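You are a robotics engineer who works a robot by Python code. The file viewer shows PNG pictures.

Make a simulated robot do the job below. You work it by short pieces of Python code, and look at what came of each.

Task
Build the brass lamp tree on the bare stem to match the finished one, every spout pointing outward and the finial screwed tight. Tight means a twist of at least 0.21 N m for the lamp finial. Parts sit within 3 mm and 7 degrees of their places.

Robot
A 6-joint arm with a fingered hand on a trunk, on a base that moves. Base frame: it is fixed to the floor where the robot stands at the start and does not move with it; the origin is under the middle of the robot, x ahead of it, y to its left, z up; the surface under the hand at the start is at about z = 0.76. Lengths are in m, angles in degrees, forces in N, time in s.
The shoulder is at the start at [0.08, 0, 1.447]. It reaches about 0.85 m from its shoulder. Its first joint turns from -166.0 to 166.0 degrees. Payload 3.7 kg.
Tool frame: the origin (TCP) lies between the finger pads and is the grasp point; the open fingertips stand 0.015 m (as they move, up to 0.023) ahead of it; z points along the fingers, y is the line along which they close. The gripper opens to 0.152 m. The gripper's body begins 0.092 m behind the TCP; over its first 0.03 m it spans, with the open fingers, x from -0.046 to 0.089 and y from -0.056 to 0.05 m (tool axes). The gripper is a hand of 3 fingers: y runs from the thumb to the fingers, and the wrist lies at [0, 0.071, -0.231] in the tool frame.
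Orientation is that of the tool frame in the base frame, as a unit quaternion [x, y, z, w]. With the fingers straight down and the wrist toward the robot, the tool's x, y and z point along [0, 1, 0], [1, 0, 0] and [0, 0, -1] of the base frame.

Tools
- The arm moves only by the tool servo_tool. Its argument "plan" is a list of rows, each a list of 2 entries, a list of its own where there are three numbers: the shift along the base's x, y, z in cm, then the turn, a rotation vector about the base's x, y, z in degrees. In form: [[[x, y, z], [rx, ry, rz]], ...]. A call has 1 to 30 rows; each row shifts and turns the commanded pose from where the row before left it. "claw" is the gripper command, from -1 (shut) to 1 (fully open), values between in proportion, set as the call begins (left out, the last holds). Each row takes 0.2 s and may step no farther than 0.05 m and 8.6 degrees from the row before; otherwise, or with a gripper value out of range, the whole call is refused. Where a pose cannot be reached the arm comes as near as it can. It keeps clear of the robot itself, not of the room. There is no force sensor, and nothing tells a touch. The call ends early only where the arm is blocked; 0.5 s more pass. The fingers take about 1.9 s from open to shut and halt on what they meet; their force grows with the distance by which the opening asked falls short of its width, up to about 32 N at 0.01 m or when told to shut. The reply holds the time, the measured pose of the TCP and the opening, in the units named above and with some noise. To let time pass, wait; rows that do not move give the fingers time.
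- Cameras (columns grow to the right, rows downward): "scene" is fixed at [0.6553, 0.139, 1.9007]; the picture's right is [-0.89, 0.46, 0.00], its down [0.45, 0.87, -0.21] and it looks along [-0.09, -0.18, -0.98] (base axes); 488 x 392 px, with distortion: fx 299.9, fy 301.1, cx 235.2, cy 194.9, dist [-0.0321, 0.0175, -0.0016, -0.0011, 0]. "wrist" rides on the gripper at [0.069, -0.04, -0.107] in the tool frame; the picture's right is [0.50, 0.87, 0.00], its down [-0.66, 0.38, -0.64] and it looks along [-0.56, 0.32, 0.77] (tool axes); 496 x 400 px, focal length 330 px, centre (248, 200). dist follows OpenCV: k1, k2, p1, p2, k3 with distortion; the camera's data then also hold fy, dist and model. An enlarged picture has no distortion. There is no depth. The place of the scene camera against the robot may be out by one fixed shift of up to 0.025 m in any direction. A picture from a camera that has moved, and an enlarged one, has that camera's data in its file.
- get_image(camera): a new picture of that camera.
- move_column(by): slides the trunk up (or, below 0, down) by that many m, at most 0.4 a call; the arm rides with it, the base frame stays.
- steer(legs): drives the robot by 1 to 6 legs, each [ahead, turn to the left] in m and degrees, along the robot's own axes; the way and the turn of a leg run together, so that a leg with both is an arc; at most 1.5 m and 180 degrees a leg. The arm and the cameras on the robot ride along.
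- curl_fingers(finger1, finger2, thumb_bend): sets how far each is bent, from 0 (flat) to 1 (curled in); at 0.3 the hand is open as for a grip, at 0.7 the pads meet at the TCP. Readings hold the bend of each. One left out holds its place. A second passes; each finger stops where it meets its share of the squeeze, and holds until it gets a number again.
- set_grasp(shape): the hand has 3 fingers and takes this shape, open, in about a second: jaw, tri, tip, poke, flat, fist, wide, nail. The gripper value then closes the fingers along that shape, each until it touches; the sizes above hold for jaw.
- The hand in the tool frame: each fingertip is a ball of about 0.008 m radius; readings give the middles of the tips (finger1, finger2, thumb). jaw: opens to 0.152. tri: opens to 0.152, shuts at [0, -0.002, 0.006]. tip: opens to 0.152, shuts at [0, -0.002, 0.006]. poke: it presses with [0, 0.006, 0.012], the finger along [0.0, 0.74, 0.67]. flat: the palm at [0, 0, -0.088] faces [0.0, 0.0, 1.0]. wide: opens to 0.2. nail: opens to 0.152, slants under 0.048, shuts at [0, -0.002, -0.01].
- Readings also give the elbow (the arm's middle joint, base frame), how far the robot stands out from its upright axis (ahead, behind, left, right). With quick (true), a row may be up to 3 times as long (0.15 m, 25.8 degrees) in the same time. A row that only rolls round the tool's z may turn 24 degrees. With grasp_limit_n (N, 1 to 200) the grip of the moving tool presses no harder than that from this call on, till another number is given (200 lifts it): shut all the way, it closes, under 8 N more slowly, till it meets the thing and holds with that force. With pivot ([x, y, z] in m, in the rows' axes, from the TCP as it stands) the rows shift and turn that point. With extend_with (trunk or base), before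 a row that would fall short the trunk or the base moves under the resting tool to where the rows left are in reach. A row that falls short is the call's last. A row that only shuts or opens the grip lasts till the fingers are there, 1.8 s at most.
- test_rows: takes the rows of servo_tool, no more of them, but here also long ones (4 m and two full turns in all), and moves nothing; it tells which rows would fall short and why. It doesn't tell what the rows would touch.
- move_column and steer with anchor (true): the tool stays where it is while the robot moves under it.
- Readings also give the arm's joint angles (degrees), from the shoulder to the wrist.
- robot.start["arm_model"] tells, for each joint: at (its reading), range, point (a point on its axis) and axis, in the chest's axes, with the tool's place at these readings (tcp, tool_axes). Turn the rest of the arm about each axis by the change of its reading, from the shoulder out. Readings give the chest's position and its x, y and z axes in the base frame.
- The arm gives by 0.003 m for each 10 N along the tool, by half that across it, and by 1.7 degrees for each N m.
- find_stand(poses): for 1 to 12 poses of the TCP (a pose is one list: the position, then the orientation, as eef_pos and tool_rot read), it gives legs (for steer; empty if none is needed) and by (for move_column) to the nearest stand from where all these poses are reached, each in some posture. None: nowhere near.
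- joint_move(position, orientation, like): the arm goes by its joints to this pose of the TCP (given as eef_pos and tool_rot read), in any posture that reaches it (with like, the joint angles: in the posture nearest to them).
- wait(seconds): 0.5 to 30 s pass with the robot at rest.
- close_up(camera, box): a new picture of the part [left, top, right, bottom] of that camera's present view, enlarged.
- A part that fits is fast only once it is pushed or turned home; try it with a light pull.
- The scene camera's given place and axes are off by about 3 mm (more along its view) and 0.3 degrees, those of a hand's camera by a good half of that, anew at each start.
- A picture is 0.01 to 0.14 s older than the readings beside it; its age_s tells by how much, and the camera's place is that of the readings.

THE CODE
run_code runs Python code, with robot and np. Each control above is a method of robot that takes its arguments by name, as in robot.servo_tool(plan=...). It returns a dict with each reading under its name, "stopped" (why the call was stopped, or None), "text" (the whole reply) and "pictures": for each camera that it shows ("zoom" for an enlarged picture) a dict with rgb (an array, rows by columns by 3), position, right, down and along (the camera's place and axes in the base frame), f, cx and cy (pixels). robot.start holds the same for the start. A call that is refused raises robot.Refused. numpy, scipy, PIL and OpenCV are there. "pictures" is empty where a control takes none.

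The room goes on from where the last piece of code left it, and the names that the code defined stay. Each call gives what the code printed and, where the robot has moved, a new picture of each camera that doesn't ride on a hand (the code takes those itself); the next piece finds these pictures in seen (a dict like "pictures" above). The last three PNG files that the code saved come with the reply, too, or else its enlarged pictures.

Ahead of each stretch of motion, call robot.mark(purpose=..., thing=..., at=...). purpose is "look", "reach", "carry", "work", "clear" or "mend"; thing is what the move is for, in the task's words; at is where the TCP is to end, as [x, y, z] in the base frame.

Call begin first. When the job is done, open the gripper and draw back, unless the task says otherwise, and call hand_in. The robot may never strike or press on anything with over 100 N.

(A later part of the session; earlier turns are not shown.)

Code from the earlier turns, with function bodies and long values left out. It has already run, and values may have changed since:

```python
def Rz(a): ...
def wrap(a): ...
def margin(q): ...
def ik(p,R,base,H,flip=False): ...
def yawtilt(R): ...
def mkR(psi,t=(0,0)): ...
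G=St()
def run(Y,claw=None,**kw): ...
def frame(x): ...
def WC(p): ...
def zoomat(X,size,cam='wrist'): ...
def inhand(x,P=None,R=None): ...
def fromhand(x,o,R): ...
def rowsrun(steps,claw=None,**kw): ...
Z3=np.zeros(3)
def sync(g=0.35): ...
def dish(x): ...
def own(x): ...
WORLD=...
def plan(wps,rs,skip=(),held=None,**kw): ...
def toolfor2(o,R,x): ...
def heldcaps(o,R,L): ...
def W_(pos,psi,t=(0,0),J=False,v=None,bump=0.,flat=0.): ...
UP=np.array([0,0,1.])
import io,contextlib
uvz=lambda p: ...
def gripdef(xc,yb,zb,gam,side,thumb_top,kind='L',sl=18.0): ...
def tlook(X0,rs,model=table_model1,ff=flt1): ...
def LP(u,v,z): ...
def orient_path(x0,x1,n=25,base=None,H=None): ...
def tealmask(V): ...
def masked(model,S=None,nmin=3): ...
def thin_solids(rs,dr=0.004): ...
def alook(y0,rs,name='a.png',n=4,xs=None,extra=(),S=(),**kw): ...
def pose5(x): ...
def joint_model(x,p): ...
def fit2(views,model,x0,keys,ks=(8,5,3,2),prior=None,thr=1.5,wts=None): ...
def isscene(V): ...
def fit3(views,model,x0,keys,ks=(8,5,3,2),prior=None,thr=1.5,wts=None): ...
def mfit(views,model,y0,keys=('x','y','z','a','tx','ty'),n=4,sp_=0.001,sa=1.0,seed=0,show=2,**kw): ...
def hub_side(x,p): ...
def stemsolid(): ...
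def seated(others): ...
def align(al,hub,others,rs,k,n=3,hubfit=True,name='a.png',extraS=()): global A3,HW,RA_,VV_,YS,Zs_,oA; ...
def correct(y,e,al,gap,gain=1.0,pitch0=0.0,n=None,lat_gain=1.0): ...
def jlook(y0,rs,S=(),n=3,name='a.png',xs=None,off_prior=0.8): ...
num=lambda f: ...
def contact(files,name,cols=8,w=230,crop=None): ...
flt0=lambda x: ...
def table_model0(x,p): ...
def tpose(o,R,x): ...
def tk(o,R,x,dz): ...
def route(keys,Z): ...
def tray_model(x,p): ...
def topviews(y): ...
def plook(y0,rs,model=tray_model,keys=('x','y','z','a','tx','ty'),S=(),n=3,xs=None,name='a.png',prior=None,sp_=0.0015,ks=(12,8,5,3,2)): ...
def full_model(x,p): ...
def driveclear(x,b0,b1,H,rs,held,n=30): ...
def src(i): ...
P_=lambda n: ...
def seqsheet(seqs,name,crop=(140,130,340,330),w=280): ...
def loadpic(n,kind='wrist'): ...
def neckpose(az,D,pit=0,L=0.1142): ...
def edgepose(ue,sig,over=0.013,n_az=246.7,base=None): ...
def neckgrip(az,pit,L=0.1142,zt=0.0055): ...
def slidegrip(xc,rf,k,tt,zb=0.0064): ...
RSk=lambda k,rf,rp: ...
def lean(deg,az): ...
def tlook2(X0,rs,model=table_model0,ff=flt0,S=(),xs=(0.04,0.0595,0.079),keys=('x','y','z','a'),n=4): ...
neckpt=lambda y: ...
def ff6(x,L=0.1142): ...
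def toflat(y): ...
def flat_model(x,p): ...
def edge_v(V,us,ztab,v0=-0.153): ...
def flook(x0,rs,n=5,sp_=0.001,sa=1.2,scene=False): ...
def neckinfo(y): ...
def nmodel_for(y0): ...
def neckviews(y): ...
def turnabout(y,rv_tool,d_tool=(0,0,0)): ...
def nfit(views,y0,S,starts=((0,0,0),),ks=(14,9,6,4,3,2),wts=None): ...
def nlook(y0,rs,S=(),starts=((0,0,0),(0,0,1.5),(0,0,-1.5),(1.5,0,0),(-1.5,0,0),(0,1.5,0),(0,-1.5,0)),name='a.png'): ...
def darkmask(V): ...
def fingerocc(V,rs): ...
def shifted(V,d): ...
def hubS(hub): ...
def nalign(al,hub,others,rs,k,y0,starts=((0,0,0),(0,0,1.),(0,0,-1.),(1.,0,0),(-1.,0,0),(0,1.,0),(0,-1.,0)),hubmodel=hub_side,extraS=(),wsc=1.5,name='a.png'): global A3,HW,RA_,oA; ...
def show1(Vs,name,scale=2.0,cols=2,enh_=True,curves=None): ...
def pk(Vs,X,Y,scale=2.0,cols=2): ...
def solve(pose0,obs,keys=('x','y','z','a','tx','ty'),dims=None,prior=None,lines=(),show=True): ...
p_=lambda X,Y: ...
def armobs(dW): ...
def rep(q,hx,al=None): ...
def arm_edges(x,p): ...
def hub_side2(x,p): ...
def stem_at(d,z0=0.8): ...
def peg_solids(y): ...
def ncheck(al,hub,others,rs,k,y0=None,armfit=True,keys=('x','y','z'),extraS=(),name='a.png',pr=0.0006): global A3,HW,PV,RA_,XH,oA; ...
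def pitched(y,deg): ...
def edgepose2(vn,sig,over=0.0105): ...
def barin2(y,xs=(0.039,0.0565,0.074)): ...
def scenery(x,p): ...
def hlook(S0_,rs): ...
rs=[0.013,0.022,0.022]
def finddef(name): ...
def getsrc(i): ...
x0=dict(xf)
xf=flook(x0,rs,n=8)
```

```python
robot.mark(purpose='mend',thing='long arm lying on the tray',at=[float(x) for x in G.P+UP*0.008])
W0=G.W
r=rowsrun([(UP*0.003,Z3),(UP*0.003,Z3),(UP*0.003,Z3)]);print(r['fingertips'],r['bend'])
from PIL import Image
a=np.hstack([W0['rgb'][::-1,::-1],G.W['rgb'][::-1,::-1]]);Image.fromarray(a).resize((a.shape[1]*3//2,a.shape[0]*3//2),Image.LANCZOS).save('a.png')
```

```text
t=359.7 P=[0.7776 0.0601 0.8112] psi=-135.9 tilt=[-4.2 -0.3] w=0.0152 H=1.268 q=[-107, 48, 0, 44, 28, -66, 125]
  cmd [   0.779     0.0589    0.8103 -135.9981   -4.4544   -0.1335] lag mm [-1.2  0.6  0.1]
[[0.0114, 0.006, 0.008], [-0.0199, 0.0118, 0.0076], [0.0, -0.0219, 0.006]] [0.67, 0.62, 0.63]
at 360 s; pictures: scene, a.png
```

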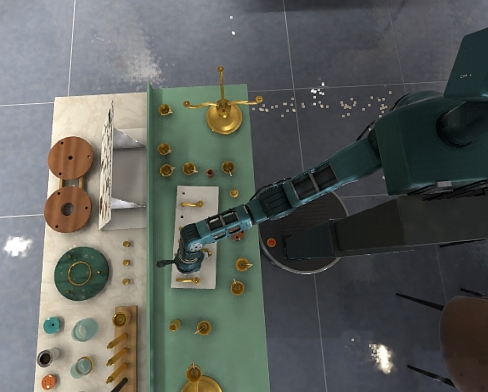

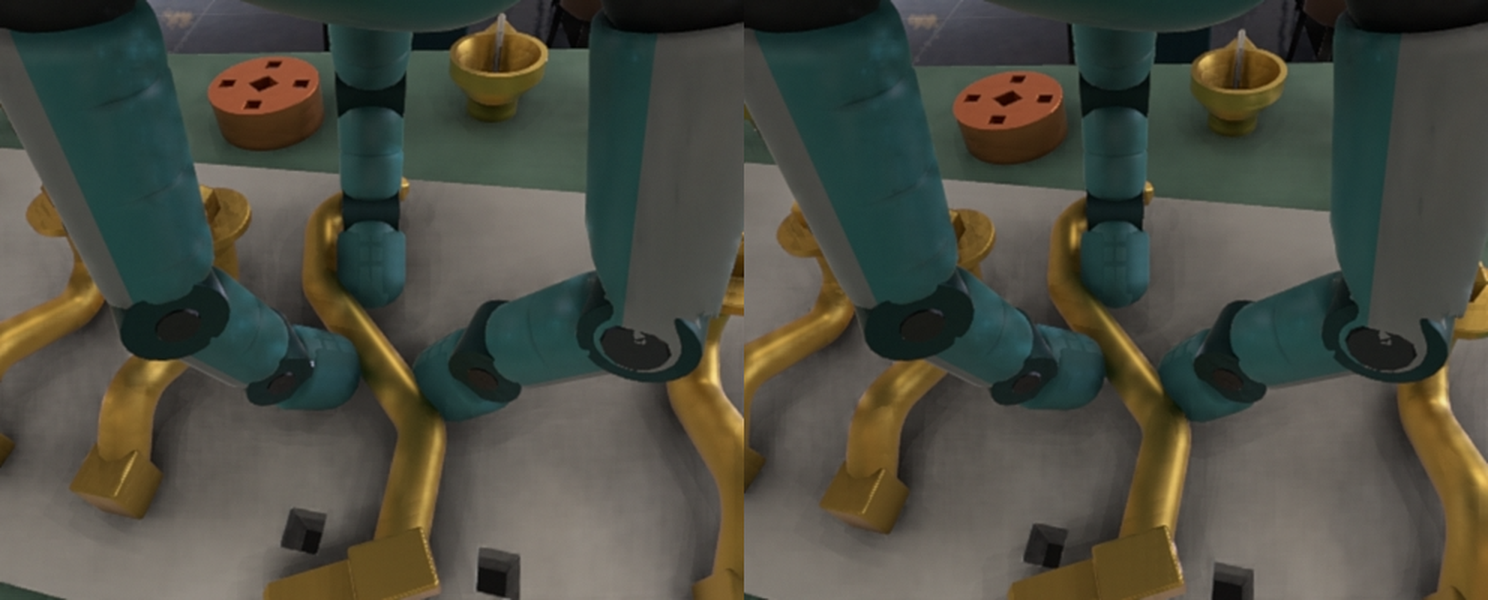

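```python
for i in range(294,312):
    print('#----',i);print(getsrc(i))
```

```text
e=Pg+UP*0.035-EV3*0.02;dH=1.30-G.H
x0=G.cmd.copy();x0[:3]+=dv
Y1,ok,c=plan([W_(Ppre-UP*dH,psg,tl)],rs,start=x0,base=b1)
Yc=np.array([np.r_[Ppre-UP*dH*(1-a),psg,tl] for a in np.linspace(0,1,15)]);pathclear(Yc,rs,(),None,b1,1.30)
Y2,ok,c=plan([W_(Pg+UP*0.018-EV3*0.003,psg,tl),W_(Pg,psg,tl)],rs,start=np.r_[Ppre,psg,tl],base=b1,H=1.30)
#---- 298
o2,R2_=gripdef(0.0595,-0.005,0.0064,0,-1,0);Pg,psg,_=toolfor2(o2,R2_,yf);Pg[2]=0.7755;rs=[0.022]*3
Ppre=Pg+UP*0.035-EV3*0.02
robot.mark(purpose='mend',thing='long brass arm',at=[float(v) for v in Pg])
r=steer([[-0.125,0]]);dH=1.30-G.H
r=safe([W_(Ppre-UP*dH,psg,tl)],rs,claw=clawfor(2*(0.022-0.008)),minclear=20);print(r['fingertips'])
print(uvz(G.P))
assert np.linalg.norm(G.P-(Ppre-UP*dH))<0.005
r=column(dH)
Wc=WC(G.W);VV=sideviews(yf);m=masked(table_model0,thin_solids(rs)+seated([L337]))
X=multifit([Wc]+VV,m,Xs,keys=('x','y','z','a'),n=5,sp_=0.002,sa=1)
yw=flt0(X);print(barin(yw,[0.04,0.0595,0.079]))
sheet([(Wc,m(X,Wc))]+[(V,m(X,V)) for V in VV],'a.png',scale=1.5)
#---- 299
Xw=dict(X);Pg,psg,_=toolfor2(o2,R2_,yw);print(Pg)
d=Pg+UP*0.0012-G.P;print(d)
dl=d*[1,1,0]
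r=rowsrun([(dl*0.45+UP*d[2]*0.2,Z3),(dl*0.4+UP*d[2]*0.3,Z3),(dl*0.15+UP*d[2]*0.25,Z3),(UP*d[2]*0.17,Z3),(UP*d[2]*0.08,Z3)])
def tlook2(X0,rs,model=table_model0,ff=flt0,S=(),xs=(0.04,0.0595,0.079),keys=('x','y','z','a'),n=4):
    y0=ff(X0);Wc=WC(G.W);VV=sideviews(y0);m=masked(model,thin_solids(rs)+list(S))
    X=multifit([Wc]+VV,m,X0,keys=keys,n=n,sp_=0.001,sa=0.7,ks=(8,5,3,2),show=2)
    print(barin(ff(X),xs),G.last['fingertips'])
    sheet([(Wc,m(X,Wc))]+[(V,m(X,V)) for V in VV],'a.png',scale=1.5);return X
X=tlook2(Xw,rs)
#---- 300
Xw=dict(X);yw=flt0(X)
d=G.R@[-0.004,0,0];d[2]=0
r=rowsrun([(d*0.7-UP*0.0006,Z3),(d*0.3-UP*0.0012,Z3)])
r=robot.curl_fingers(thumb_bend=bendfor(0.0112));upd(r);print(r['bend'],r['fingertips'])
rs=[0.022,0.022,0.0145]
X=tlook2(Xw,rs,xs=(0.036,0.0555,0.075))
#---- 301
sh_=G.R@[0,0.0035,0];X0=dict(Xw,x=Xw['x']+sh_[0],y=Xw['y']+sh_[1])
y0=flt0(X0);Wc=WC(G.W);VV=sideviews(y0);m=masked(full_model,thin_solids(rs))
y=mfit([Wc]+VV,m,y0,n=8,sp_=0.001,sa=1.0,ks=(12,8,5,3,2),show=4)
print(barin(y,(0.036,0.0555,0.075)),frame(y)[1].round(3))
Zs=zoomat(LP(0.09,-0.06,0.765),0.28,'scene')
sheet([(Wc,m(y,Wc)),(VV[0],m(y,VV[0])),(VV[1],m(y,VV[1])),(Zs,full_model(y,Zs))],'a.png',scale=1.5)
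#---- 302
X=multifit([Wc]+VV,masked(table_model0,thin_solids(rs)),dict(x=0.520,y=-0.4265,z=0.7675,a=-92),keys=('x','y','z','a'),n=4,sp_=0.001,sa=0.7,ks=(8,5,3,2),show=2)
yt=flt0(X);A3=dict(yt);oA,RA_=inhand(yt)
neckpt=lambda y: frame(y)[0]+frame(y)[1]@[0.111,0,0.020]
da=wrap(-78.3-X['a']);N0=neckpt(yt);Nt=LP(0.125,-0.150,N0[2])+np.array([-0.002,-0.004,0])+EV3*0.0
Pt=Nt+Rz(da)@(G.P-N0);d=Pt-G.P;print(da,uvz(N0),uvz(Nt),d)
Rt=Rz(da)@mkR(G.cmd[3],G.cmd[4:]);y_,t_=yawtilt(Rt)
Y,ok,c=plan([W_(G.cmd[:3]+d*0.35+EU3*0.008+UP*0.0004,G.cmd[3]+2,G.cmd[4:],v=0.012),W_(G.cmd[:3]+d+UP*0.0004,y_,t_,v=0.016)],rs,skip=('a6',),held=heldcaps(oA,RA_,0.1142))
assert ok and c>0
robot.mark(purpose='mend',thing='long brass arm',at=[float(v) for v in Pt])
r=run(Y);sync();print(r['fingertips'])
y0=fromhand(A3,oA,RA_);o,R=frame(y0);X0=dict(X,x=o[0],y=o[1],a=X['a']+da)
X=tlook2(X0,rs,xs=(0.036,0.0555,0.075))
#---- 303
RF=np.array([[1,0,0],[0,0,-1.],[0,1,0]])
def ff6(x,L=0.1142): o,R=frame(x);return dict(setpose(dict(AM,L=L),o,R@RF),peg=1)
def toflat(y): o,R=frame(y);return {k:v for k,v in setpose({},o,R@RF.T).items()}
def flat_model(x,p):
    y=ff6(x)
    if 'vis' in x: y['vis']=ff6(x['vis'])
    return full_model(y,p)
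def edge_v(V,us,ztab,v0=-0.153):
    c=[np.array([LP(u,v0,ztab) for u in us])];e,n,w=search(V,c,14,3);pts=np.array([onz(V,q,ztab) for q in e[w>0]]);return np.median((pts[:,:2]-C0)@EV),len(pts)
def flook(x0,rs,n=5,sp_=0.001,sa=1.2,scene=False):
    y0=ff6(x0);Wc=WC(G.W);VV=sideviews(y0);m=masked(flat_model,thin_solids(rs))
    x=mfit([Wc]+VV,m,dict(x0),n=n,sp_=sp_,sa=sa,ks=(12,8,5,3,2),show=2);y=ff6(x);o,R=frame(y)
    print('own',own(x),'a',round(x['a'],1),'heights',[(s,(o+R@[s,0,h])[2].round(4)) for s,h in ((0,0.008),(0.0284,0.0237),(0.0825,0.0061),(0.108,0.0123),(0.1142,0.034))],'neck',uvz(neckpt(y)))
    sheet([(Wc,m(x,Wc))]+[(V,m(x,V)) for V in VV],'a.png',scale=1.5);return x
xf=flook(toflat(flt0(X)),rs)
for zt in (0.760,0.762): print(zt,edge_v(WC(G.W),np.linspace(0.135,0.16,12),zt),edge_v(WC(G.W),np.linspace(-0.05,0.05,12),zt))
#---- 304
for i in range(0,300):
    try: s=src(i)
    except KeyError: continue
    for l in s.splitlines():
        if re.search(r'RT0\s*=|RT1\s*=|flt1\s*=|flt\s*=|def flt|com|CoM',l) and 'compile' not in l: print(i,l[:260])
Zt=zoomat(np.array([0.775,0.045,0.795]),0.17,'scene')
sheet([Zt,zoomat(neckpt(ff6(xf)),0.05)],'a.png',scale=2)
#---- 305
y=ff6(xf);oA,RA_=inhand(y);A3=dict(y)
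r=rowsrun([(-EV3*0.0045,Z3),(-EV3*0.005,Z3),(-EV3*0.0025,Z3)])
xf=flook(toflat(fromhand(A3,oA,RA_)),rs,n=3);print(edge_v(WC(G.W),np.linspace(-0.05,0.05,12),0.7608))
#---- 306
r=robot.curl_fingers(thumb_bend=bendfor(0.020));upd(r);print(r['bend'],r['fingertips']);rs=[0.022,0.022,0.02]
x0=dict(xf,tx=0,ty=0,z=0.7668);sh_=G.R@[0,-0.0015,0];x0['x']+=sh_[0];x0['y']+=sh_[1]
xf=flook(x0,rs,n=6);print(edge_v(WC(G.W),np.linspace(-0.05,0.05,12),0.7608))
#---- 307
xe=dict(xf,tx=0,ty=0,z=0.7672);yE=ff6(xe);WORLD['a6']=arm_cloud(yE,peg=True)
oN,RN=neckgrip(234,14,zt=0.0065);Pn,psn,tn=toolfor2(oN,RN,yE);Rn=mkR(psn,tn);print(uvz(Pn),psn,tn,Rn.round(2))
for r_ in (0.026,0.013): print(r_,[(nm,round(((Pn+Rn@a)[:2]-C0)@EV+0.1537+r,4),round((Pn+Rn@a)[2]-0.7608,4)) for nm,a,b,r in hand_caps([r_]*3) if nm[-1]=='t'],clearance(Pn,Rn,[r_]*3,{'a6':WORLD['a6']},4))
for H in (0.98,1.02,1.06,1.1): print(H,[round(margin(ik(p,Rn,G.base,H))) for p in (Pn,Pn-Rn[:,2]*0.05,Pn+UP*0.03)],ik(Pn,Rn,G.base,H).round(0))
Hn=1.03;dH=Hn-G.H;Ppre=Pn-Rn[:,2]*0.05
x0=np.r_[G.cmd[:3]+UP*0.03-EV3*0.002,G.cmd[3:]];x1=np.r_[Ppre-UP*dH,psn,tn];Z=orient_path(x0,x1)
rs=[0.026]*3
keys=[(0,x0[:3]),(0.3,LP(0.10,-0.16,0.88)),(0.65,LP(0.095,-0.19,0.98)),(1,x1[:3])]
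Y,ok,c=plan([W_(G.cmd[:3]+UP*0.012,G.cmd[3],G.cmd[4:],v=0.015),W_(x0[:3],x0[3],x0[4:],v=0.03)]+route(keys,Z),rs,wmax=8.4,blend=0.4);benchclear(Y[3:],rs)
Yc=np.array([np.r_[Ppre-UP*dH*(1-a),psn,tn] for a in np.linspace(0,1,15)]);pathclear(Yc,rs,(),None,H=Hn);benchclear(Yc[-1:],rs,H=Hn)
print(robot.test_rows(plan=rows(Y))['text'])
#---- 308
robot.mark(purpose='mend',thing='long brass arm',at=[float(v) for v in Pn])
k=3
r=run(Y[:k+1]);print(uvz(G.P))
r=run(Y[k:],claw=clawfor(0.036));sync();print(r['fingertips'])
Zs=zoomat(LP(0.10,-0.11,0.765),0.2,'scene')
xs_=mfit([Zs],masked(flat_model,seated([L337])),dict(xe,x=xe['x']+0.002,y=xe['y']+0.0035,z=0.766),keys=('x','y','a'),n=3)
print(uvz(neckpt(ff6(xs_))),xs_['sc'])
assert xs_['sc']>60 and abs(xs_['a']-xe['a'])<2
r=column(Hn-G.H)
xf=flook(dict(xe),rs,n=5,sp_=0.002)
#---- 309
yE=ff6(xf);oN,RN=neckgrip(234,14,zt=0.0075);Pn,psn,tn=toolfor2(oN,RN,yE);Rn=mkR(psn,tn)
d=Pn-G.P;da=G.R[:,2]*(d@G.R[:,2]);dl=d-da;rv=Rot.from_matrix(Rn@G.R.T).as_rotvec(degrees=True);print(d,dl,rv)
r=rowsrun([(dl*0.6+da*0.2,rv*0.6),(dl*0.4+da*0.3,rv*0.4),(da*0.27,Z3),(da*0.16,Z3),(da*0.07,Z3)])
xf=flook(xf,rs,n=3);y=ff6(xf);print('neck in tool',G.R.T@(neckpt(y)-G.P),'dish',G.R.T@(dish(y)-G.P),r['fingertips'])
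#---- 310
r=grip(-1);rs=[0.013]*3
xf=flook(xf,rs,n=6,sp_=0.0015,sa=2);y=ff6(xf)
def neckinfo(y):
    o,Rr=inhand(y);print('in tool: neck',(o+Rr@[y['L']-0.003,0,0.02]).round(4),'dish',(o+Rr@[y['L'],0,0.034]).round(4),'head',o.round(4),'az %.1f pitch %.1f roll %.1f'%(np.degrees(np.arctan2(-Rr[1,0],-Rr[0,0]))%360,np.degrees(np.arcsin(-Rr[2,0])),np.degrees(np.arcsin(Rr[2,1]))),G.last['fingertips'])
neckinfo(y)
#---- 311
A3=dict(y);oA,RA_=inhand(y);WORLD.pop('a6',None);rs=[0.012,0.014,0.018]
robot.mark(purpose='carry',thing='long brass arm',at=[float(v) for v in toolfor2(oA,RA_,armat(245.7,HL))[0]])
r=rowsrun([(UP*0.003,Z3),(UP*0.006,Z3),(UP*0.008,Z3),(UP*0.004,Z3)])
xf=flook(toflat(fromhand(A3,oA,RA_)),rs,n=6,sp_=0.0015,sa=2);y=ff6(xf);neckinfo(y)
at 360 s; pictures: none, as the robot has not moved
```

```python
for n in ['show1','pk','solve','sideviews','mfit','own','frame','zoomat','sheet','ncheck','nlook','rep','armat','tip','lat','about']:
    r=finddef(n)
    print('#',r[0] if r else None);print(r[1] if r else n+' none')
for i in range(312,322):
    print('#----',i);print(getsrc(i))
```

```text
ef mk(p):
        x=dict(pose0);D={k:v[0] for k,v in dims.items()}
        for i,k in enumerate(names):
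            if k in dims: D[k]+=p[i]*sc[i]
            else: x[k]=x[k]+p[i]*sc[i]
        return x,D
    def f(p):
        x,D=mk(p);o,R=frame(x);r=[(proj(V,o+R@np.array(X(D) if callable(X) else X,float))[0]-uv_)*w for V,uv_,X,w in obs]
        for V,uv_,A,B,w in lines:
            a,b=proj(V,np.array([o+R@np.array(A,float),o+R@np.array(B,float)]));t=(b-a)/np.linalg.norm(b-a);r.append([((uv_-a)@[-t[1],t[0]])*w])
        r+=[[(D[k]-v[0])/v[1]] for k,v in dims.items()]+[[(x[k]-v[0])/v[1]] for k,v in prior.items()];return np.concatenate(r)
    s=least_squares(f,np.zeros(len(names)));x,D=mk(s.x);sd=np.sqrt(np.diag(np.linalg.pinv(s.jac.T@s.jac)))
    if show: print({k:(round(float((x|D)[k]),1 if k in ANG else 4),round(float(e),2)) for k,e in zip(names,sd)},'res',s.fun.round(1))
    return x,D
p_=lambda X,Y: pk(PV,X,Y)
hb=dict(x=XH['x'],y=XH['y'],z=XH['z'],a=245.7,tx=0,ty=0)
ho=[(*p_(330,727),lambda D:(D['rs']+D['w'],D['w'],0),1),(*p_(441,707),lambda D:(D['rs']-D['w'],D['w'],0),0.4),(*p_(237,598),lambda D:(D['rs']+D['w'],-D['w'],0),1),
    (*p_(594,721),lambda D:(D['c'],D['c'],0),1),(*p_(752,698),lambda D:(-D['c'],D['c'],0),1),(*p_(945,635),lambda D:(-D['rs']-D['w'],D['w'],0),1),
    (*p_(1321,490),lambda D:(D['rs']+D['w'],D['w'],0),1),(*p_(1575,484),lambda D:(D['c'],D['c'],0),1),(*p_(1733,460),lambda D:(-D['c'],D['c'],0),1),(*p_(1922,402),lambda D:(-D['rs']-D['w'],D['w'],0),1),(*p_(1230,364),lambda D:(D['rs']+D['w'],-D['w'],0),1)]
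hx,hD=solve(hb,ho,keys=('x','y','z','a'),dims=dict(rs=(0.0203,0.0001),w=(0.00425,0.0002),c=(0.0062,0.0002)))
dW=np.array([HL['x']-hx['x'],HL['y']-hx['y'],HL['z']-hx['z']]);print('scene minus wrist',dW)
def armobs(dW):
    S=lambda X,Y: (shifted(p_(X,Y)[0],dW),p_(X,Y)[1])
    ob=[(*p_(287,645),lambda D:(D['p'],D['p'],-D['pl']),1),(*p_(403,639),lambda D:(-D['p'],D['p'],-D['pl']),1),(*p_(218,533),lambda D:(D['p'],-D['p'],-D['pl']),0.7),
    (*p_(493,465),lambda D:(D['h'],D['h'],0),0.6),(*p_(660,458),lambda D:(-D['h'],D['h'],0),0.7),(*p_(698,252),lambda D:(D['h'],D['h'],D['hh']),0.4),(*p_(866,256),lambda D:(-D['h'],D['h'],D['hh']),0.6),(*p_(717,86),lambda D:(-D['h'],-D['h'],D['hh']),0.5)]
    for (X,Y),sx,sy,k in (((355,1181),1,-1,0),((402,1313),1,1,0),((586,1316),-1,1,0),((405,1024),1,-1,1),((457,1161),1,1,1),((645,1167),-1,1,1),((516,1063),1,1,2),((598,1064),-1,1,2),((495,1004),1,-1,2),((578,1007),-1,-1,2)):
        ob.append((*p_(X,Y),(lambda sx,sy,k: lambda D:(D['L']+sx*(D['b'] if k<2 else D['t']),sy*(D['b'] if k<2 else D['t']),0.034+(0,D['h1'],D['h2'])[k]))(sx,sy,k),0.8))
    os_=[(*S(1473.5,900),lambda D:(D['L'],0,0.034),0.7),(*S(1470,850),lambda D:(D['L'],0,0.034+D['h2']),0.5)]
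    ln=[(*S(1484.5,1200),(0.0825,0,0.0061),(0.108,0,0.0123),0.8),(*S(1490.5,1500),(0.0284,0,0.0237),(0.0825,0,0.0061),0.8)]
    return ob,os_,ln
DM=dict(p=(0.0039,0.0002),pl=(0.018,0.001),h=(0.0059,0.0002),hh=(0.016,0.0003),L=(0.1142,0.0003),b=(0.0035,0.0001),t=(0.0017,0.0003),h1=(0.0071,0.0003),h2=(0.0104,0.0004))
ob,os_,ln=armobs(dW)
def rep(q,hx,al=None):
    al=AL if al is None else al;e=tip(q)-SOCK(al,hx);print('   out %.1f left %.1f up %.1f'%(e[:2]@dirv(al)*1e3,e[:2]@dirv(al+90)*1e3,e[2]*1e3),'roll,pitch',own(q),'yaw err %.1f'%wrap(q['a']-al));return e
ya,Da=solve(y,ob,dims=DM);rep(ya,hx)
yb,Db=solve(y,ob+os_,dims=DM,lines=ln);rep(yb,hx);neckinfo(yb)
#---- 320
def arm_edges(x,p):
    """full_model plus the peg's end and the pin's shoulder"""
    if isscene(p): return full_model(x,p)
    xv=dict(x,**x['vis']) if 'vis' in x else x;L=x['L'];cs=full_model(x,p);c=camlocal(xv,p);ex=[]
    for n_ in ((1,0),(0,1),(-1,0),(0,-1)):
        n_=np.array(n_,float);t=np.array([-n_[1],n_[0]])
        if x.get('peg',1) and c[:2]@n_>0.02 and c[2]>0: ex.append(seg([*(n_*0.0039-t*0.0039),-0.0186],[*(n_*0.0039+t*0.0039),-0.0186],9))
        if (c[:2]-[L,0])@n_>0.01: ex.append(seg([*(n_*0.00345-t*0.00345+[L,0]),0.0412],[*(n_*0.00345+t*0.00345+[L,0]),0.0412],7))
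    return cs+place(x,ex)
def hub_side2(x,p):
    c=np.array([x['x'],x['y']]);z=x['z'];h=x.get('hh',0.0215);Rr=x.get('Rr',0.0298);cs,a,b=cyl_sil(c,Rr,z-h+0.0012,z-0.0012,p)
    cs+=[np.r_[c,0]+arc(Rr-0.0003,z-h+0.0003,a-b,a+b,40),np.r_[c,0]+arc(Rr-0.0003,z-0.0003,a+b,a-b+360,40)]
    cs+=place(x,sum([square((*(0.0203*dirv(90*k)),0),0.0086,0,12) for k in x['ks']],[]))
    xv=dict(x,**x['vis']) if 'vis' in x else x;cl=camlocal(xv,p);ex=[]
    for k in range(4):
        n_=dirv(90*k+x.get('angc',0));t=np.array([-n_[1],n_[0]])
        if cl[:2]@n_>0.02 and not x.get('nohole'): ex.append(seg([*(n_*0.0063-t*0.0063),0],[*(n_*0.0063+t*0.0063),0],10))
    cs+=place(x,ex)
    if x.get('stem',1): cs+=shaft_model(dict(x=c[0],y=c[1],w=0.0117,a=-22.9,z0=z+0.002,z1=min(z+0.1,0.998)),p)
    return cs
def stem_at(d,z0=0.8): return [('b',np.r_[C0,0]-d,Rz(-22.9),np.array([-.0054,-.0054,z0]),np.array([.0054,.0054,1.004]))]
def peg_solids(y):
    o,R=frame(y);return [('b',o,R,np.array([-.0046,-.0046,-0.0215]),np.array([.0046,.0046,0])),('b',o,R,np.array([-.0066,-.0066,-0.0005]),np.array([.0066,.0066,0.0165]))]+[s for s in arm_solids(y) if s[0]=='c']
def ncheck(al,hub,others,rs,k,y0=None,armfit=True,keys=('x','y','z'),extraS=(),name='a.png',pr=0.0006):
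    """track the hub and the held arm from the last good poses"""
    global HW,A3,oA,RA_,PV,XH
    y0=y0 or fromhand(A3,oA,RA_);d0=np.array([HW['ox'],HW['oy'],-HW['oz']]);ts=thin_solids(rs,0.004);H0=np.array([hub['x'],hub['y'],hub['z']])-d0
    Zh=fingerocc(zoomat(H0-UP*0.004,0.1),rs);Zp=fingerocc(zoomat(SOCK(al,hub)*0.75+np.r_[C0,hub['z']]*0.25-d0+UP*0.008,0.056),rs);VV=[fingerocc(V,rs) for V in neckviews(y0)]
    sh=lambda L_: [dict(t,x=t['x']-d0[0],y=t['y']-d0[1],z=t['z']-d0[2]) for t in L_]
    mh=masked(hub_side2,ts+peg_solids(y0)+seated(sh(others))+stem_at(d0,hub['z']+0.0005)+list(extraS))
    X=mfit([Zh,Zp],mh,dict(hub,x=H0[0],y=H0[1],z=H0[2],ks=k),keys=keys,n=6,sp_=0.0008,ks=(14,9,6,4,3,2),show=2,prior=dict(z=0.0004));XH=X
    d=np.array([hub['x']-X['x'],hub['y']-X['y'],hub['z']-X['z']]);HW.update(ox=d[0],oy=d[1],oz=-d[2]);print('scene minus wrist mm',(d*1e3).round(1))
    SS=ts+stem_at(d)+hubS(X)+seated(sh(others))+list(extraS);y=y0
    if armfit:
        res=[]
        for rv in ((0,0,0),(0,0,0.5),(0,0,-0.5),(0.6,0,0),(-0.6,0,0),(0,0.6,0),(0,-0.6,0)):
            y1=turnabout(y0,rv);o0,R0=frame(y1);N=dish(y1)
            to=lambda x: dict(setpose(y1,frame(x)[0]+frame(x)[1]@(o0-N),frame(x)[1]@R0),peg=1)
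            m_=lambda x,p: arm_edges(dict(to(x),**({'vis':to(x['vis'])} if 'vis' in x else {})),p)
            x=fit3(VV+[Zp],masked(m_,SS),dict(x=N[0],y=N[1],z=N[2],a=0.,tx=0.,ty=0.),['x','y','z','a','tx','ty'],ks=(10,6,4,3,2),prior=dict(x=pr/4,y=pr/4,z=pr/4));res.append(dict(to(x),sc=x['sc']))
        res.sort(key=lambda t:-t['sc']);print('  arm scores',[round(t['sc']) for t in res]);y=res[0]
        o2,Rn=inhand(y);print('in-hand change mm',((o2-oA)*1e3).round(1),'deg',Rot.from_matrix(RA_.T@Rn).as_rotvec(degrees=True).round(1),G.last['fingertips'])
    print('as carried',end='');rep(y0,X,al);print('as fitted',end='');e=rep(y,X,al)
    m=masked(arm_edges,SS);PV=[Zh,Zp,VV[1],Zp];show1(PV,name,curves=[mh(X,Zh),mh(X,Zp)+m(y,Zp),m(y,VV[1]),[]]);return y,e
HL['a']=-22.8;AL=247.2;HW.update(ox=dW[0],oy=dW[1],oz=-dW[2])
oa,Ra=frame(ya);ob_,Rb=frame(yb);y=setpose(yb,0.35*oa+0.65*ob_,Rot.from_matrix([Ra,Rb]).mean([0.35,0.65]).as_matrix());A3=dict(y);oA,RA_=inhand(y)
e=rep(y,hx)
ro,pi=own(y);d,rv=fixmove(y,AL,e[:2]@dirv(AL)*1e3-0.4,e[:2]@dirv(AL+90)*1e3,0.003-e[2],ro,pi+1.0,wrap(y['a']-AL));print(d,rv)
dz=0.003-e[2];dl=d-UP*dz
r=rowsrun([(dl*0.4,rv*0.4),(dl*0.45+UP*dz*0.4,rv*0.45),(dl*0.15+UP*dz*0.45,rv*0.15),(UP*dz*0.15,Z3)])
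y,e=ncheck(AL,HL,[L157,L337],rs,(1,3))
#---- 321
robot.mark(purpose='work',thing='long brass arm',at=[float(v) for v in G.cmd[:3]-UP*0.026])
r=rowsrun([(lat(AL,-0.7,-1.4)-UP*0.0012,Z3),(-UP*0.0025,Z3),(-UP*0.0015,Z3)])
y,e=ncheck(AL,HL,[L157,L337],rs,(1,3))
at 360 s; pictures: none, as the robot has not moved
```

```python
for n in ['show1','pk','solve']:
    r=finddef(n);print(r[1][:900])
y0=ff6(dict(xf,z=xf['z']+0.009,tx=0,ty=3));o,R=frame(y0)
PV=[zoomat(o+R@[0,0,0.0],0.05),zoomat(o+R@[0.04,0,0.018],0.06),zoomat(o+R@[0.10,0,0.02],0.08),WC(G.W)]
show1(PV,'a.png')
```

```text
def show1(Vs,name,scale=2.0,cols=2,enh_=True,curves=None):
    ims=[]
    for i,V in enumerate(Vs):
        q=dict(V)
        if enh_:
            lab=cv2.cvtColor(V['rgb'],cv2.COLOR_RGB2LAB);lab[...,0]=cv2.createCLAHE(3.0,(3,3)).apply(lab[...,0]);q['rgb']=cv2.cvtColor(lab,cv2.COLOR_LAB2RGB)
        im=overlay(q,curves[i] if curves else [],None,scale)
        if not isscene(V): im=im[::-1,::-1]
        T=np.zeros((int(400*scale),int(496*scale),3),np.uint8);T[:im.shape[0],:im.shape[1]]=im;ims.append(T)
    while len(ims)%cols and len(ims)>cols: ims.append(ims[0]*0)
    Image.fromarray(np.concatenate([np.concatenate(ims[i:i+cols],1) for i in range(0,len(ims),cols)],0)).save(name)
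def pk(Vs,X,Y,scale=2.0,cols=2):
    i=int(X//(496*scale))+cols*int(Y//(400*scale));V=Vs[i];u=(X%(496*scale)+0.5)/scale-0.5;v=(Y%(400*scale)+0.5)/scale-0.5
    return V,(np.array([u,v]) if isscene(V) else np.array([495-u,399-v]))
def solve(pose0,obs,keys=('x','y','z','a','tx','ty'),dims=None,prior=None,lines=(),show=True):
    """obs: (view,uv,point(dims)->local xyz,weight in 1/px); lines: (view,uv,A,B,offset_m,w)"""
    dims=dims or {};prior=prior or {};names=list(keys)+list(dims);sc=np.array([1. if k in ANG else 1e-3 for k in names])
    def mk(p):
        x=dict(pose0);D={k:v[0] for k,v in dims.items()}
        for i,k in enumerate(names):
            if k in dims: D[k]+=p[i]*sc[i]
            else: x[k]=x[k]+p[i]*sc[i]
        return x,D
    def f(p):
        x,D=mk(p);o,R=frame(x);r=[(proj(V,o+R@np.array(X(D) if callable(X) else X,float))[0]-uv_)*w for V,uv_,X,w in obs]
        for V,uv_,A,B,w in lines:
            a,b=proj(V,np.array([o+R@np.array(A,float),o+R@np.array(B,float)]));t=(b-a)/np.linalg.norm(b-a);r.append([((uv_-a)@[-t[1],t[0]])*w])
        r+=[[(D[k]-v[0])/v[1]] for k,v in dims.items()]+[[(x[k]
at 360 s; pictures: a.png
```

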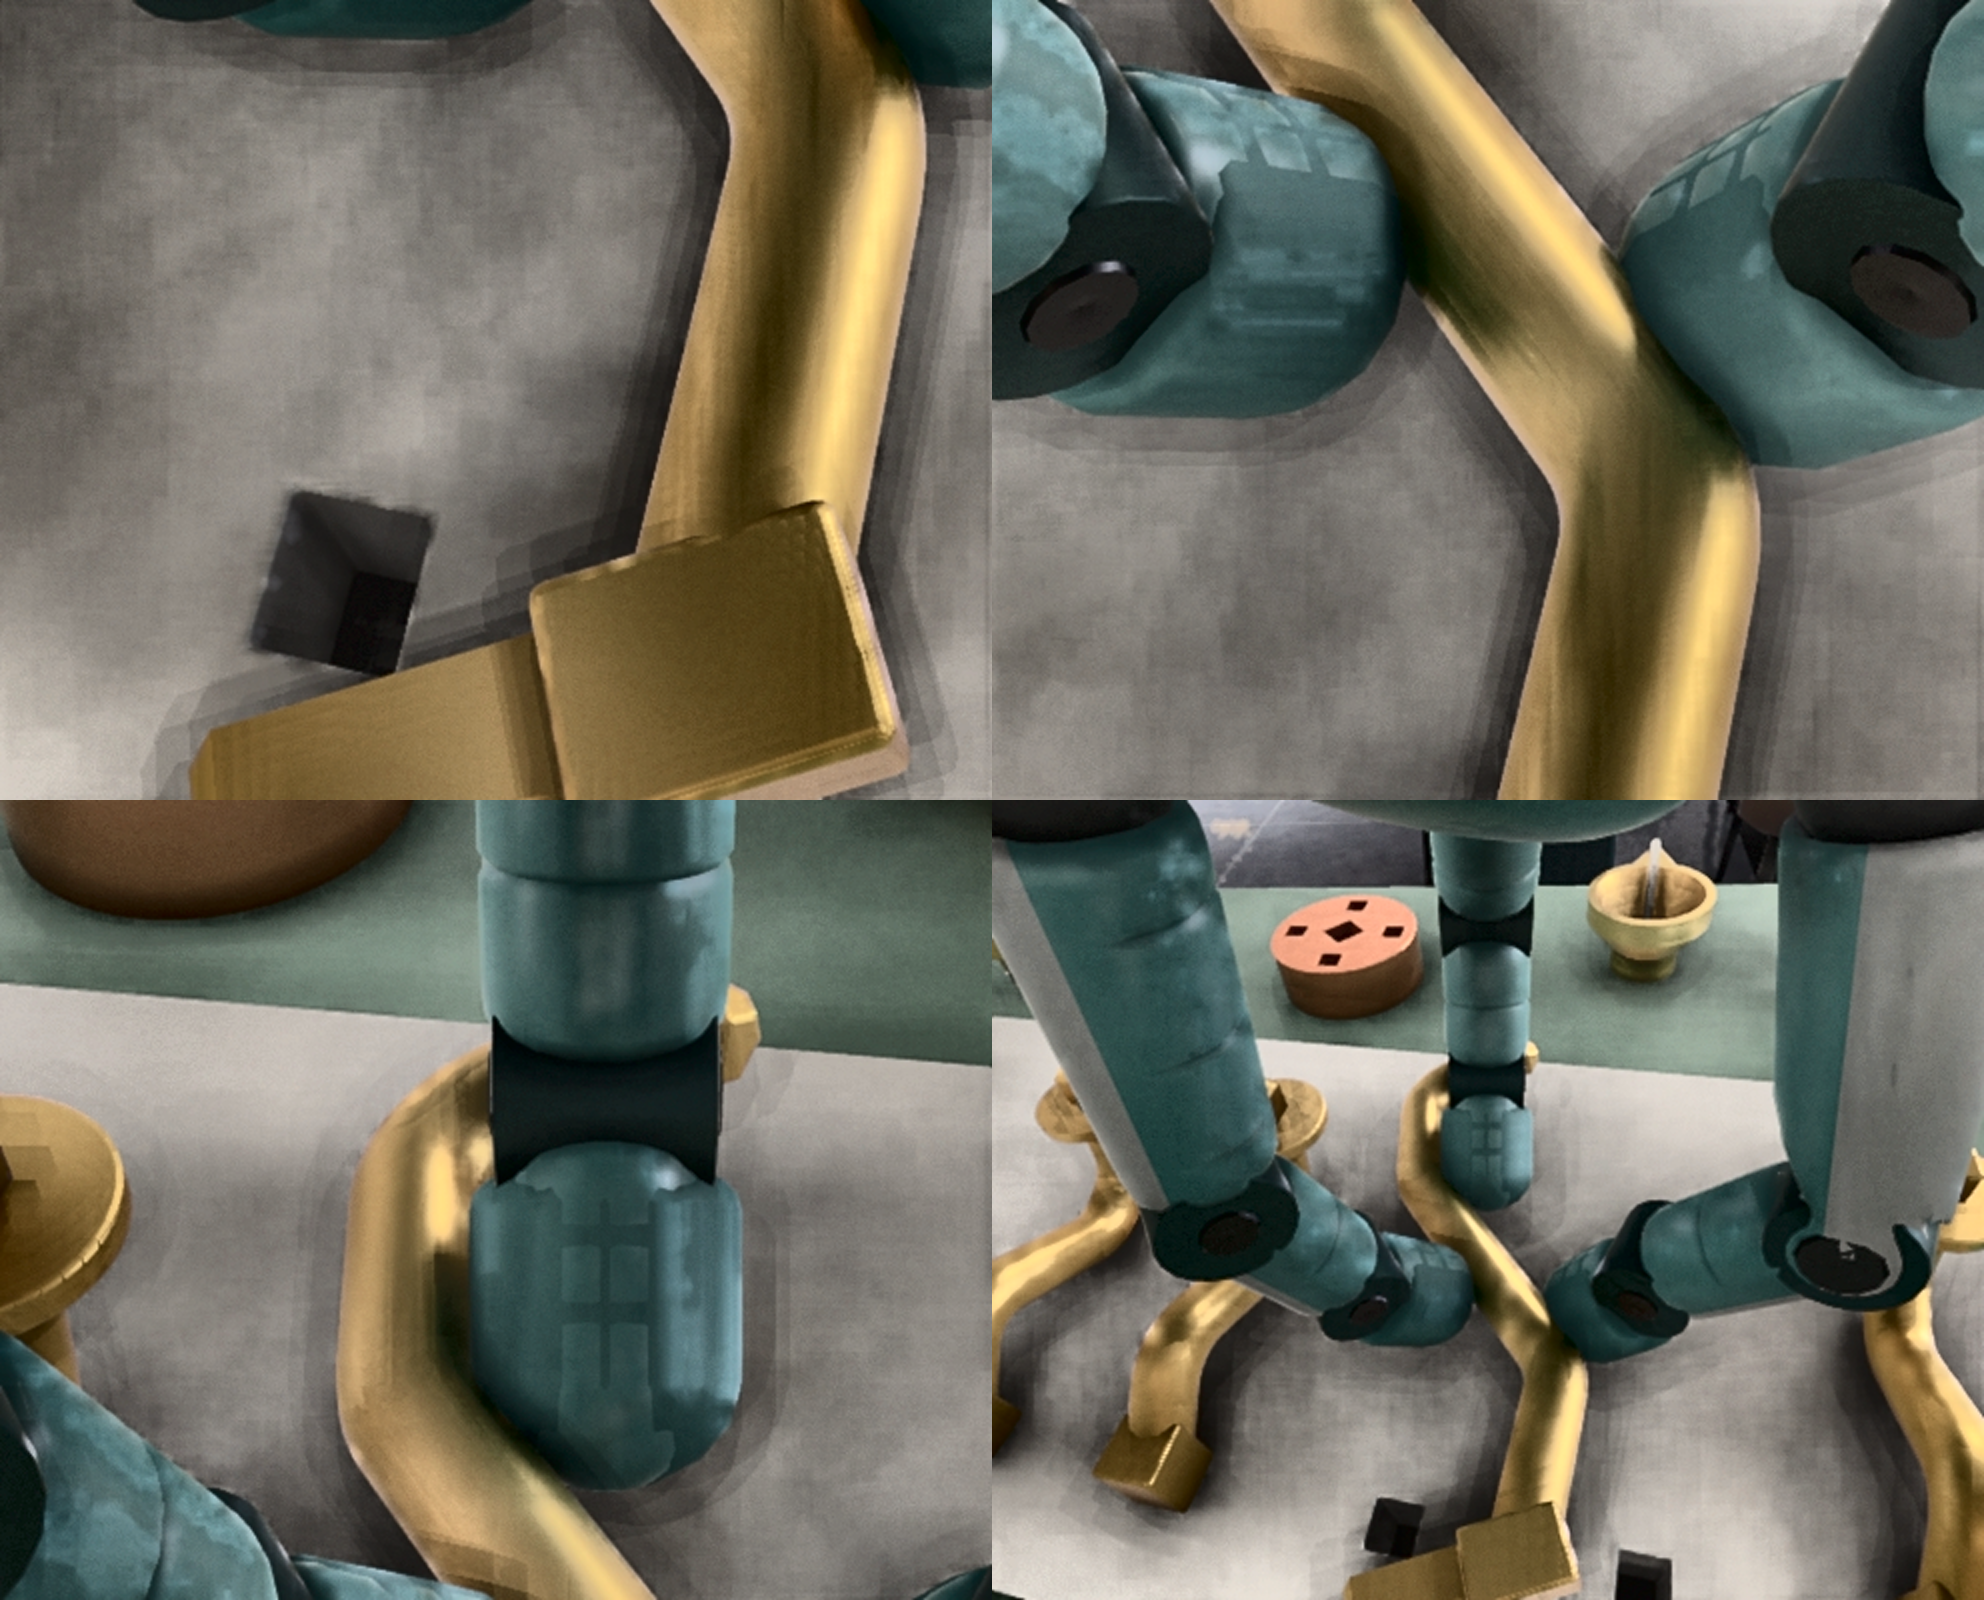

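```python
p_=lambda X,Y: pk(PV,X,Y)
hh_=0.0059
ob=[(*p_(528,589),(hh_,hh_,0),0.7),(*p_(828,497),(hh_,hh_,0.016),0.7),(*p_(898,741),(-hh_,hh_,0.016),0.6),(*p_(211,730),(0.0039,0.0039,-0.0186),0.7),(*p_(752,1016),(0.1142,0,0.0444),0.5)]
ln=[(*p_(776,400),(0,0,0.008),(0.0284,0,0.0237),0.5),(*p_(1515,272),(0.0284,0,0.0237),(0.0825,0,0.0061),0.7),(*p_(416,1300),(0.0825,0,0.0061),(0.108,0,0.0123),0.5)]
ya,Da=solve(y0,ob,lines=ln)
xa=toflat(ya);print({k:round(float(v),4) for k,v in xa.items()},own(xa));barin2(ya)
o,R=frame(ya);print([(s,(o+R@[s,0,h])[2].round(4)) for s,h in ((0,0.008),(0.0284,0.0237),(0.0825,0.0061),(0.108,0.0123),(0.1142,0.034))])
m=masked(full_model,thin_solids(rs))
show1(PV,'a.png',curves=[m(ya,V) for V in PV],scale=1.5)
```

```text
{'x': (0.832, 0.17), 'y': (0.0404, 0.09), 'z': (0.8001, 0.58), 'a': (178.7, 0.49), 'tx': (-85.0, 0.88), 'ty': (3.5, 0.2)} res [-2.1  1.9  1.3  0.4  0.8 -0.7  0.4 -1.2 -1.1  0.1 -1.   0.5  0.9]
{'x': 0.832, 'y': 0.0404, 'z': 0.8001, 'tx': 4.9932, 'ty': 0.834, 'a': 177.7022} [-4.96 -1.03]
bar (pusher frame) [[-0.0164, -0.0014, 0.0086], [0.002, -0.0019, 0.009], [0.0204, -0.0023, 0.0094]] tips [[-0.0005, -0.0129, 0.008], [0.0202, 0.0113, 0.0076], [-0.019, 0.0109, 0.006]]
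[(0, np.float64(0.8008)), (0.0284, np.float64(0.8027)), (0.0825, np.float64(0.8022)), (0.108, np.float64(0.8031)), (0.1142, np.float64(0.8051))]
at 360 s; pictures: a.png
```

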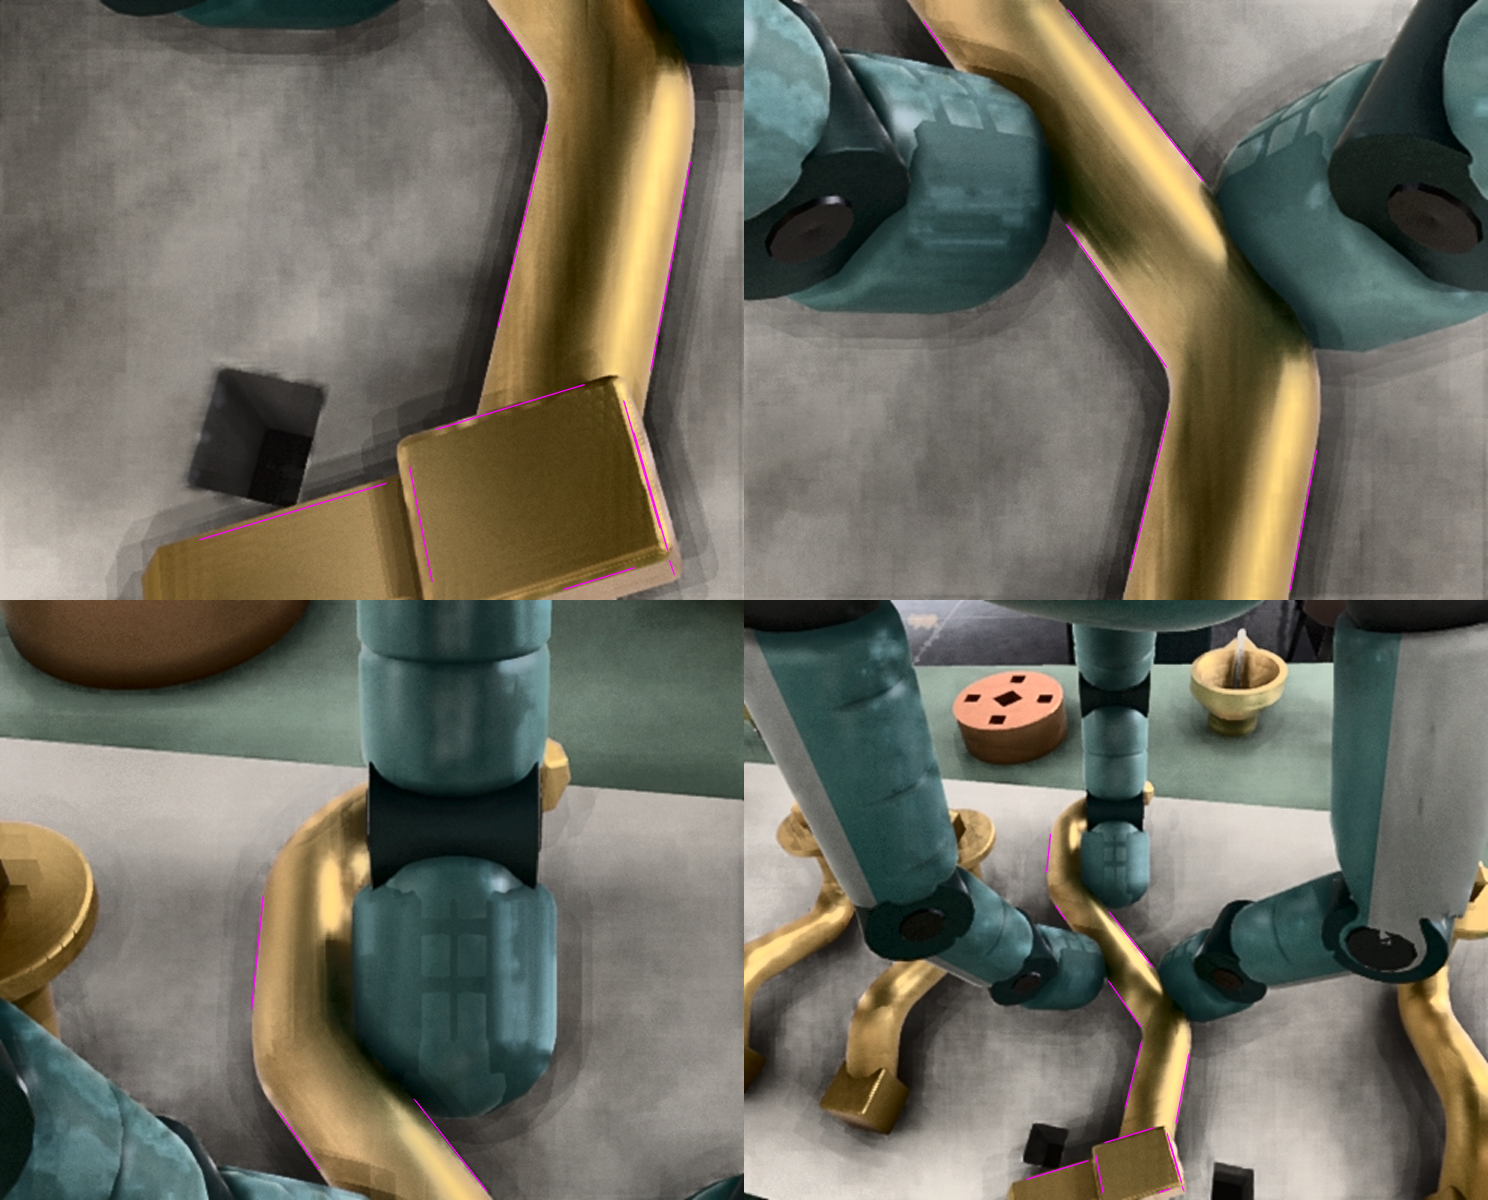

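```python
A3=dict(ya);oA,RA_=inhand(ya)
print(list(WORLD))
for vn,sig in ((0.17,55),(0.15,55),(0.19,55),(0.17,60),(0.17,50)):
    ye5=edgepose2(vn,sig);o,R=frame(ye5);P,ps,t=toolfor2(oA,RA_,ye5)
    print(vn,sig,'head',uvz(o),'dish',uvz(dish(ye5)),'P',uvz(P),round(ps,1),t.round(1),[round(margin(ik(P,mkR(ps,t),G.base,H))) for H in (1.27,1.32,1.37,1.42)], ik(P,mkR(ps,t),G.base,1.27).round(0))
print(uvz(G.P),uvz(frame(ya)[0]),uvz(dish(ya)))
for k in WORLD: 
    c=WORLD[k][:,:3];print(k,uvz(c.mean(0)),c[:,2].max().round(3))
print(finddef('uvz'),finddef('W_'),finddef('LP'),finddef('uv'))
```

```text
['stem', 'hubL', 'finial', 'sleeve', 'spacer', 'hubC', 'wall', 'ref', 'cup1', 'cup2', 'cup3', 'cup4', 'cup6', 'cup7', 'cup8', 'cup5', 'arm1', 'arm3', 'arm4', 'arm7', 'L157', 'L337', 'foot', 'L245']
0.17 55 head u -0.0115 v 0.4139 z 0.7659 dish u -0.1245 v 0.3763 z 0.7659 P u -0.0673 v 0.3971 z 0.7745 -121.9 [-8.7 -3.4] [17, 26, 35, 44] [-92.   2.   0. 113.  32. -98. 109.]
0.15 55 head u -0.0115 v 0.3939 z 0.7659 dish u -0.1245 v 0.3563 z 0.7659 P u -0.0673 v 0.3771 z 0.7745 -121.9 [-8.7 -3.4] [15, 24, 33, 42] [ -88.    2.    0.  113.   34. -100.  106.]
0.19 55 head u -0.0115 v 0.4339 z 0.7659 dish u -0.1245 v 0.3963 z 0.7659 P u -0.0673 v 0.4171 z 0.7745 -121.9 [-8.7 -3.4] [19, 28, 37, 47] [-96.   3.   0. 112.  31. -96. 112.]
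0.17 60 head u -0.0078 v 0.4048 z 0.7659 dish u -0.1237 v 0.3771 z 0.7659 P u -0.0648 v 0.3930 z 0.7745 -126.9 [-8.9 -2.6] [19, 28, 38, 47] [-92.   2.   0. 113.  31. -96. 113.]
0.17 50 head u -0.0160 v 0.4226 z 0.7659 dish u -0.1253 v 0.3753 z 0.7659 P u -0.0702 v 0.4011 z 0.7745 -116.9 [-8.3 -4.1] [14, 23, 32, 42] [ -92.    3.    0.  112.   34. -101.  105.]
u 0.1420 v 0.5593 z 0.8112 u 0.1997 v 0.5628 z 0.8001 u 0.0811 v 0.5534 z 0.8051
stem u 0.0001 v 0.0004 z 0.9340 1.008
hubL u 0.0006 v 0.0006 z 0.8480 0.856
finial u -0.0211 v 0.3287 z 0.7770 0.818
sleeve u 0.0690 v 0.2430 z 0.7760 0.792
spacer u 0.2118 v 0.7897 z 0.8020 0.844
hubC u -0.0231 v 0.4772 z 0.7700 0.78
wall u 0.2995 v 0.6010 z 0.8070 0.807
ref u 0.1344 v 1.0480 z 0.9509 1.038
cup1 u 0.2419 v -0.0351 z 0.7815 0.793
cup2 u 0.2450 v 0.1352 z 0.7815 0.793
cup3 u 0.2366 v 0.2231 z 0.7815 0.793
cup4 u 0.1475 v 0.2228 z 0.7815 0.793
cup6 u -0.0372 v 0.5984 z 0.7815 0.793
cup7 u -0.0128 v 0.6795 z 0.7815 0.793
cup8 u 0.1141 v 0.8092 z 0.7815 0.793
cup5 u -0.0049 v 0.2273 z 0.7815 0.793
arm1 u 0.1298 v 0.3677 z 0.8053 0.824
arm3 u 0.1370 v 0.4595 z 0.8053 0.824
arm4 u 0.1410 v 0.5052 z 0.8053 0.824
arm7 u 0.1531 v 0.6418 z 0.8053 0.824
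L157 u -0.0958 v 0.0020 z 0.8805 0.902
L337 u 0.0960 v -0.0006 z 0.8803 0.901
foot u 0.0010 v 0.0004 z 0.7772 0.819
L245 u 0.0009 v -0.0948 z 0.8803 0.901
None (83, 'def W_(pos,psi,t=(0,0),J=False,v=None,bump=0.,flat=0.): return dict(x=np.r_[pos,psi,t].astype(float),J=J,v=v,bump=bump,flat=flat)') (238, 'def LP(u,v,z): return np.r_[C0+EU*u+EV*v,z]') (10, 'def uv(u,v): return u*EU+v*EV')
at 360 s; pictures: none, as the robot has not moved
```

```python
ye5=edgepose2(0.175,55);xe5=toflat(ye5);da=wrap(xe5['a']-xa['a']);print(da)
Nt=neckpt(ye5);N0=neckpt(ya)
Rt=Rz(da)@mkR(G.cmd[3],G.cmd[4:]);y_,t_=yawtilt(Rt);y_=G.cmd[3]+wrap(y_-G.cmd[3])
Pt=Nt+Rz(da)@(G.P-N0);Pt[2]=0.7775;print(uvz(Pt),y_,t_)
held=heldcaps(oA,RA_,0.1142)
f=lambda a: (G.cmd[3]+(y_-G.cmd[3])*a,G.cmd[4:]+(t_-G.cmd[4:])*a)
wps=[W_(LP(0.10,0.560,0.820),*f(0),v=0.02),W_(LP(0.015,0.535,0.822),*f(0.2),v=0.028),W_(LP(-0.045,0.43,0.812),*f(0.8),v=0.028),W_(Pt+UP*0.012,*f(1),v=0.016)]
Y,ok,c=plan(wps,rs,held=held,blend=0.9)
for yy in Y: print(uvz(yy[:3]),yy[3:].round(1))
```

```text
13.997824189614676
u -0.0668 v 0.4017 z 0.7775 -122.00025949073037 [-4.2898 -1.207 ]
rows 14 min margin 11.5 end margin 11.5 max joint step 9.9 max tilt 4.5
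  clear mm [(4.8, 'arm4', 'held', 5), (5.8, 'hubC', 'held', 12), (27.8, 'arm7', 'thm', 2)]
u 0.1438 v 0.5589 z 0.8103 [-136.    -4.5   -0.1]
u 0.1343 v 0.5590 z 0.8123 [-136.    -4.5   -0.1]
u 0.1154 v 0.5588 z 0.8161 [-135.9   -4.5   -0.1]
u 0.0959 v 0.5567 z 0.8188 [-135.7   -4.5   -0.2]
u 0.0695 v 0.5507 z 0.8205 [-135.    -4.4   -0.2]
u 0.0438 v 0.5423 z 0.8212 [-134.1   -4.4   -0.3]
u 0.0200 v 0.5294 z 0.8210 [-132.8   -4.4   -0.4]
u 0.0018 v 0.5096 z 0.8195 [-131.2   -4.4   -0.5]
u -0.0125 v 0.4867 z 0.8174 [-129.3   -4.4   -0.6]
u -0.0260 v 0.4633 z 0.8150 [-127.5   -4.4   -0.8]
u -0.0397 v 0.4402 z 0.8112 [-125.6   -4.3   -0.9]
u -0.0491 v 0.4255 z 0.8061 [-124.3   -4.3   -1. ]
u -0.0572 v 0.4143 z 0.7992 [-123.2   -4.3   -1.1]
u -0.0636 v 0.4058 z 0.7928 [-122.4   -4.3   -1.2]
u -0.0668 v 0.4017 z 0.7895 [-122.    -4.3   -1.2]
at 360 s; pictures: none, as the robot has not moved
```

```python
ye5=edgepose2(0.165,55);xe5=toflat(ye5);Nt=neckpt(ye5)
Pt=Nt+Rz(da)@(G.P-N0);Pt[2]=0.7775
wps=[W_(LP(0.105,0.567,0.824),*f(0),v=0.02),W_(LP(0.005,0.553,0.828),*f(0.15),v=0.028),W_(LP(-0.052,0.425,0.818),*f(0.8),v=0.028),W_(Pt+UP*0.011,*f(1),v=0.016)]
Y,ok,c=plan(wps,rs,held=held,blend=0.8)
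assert ok and c>8
robot.mark(purpose='mend',thing='long brass arm',at=[float(v) for v in Pt])
r=run(Y);sync();print(r['fingertips'],r['bend'])
y0=fromhand(A3,oA,RA_);o,R=frame(y0)
PV=[zoomat(o+R@[0,0,0.0],0.05),zoomat(o+R@[0.04,0,0.018],0.06),zoomat(o+R@[0.10,0,0.02],0.08),WC(G.W)]
m=masked(full_model,thin_solids(rs))
show1(PV,'a.png',curves=[m(y0,V) for V in PV],scale=1.5)
```

```text
rows 15 min margin 10.7 end margin 10.7 max joint step 9.7 max tilt 4.5
  clear mm [(11.9, 'hubC', 'held', 13), (16.7, 'arm4', 'held', 5), (20.5, 'finial', 'f1p', 15)]
t=363.0 P=[ 0.5189 -0.0112  0.7865] psi=-122.3 tilt=[-4.1 -1.2] w=0.0152 H=1.268 q=[-89, 5, 0, 112, 37, -104, 111]
  lag mm/deg [-1.1  0.4 -2.2] [-0.29  0.1  -0.14]
[[0.0114, 0.006, 0.008], [-0.0199, 0.0118, 0.0076], [0.0, -0.0219, 0.006]] [0.67, 0.62, 0.63]
at 363 s; pictures: scene, a.png
```

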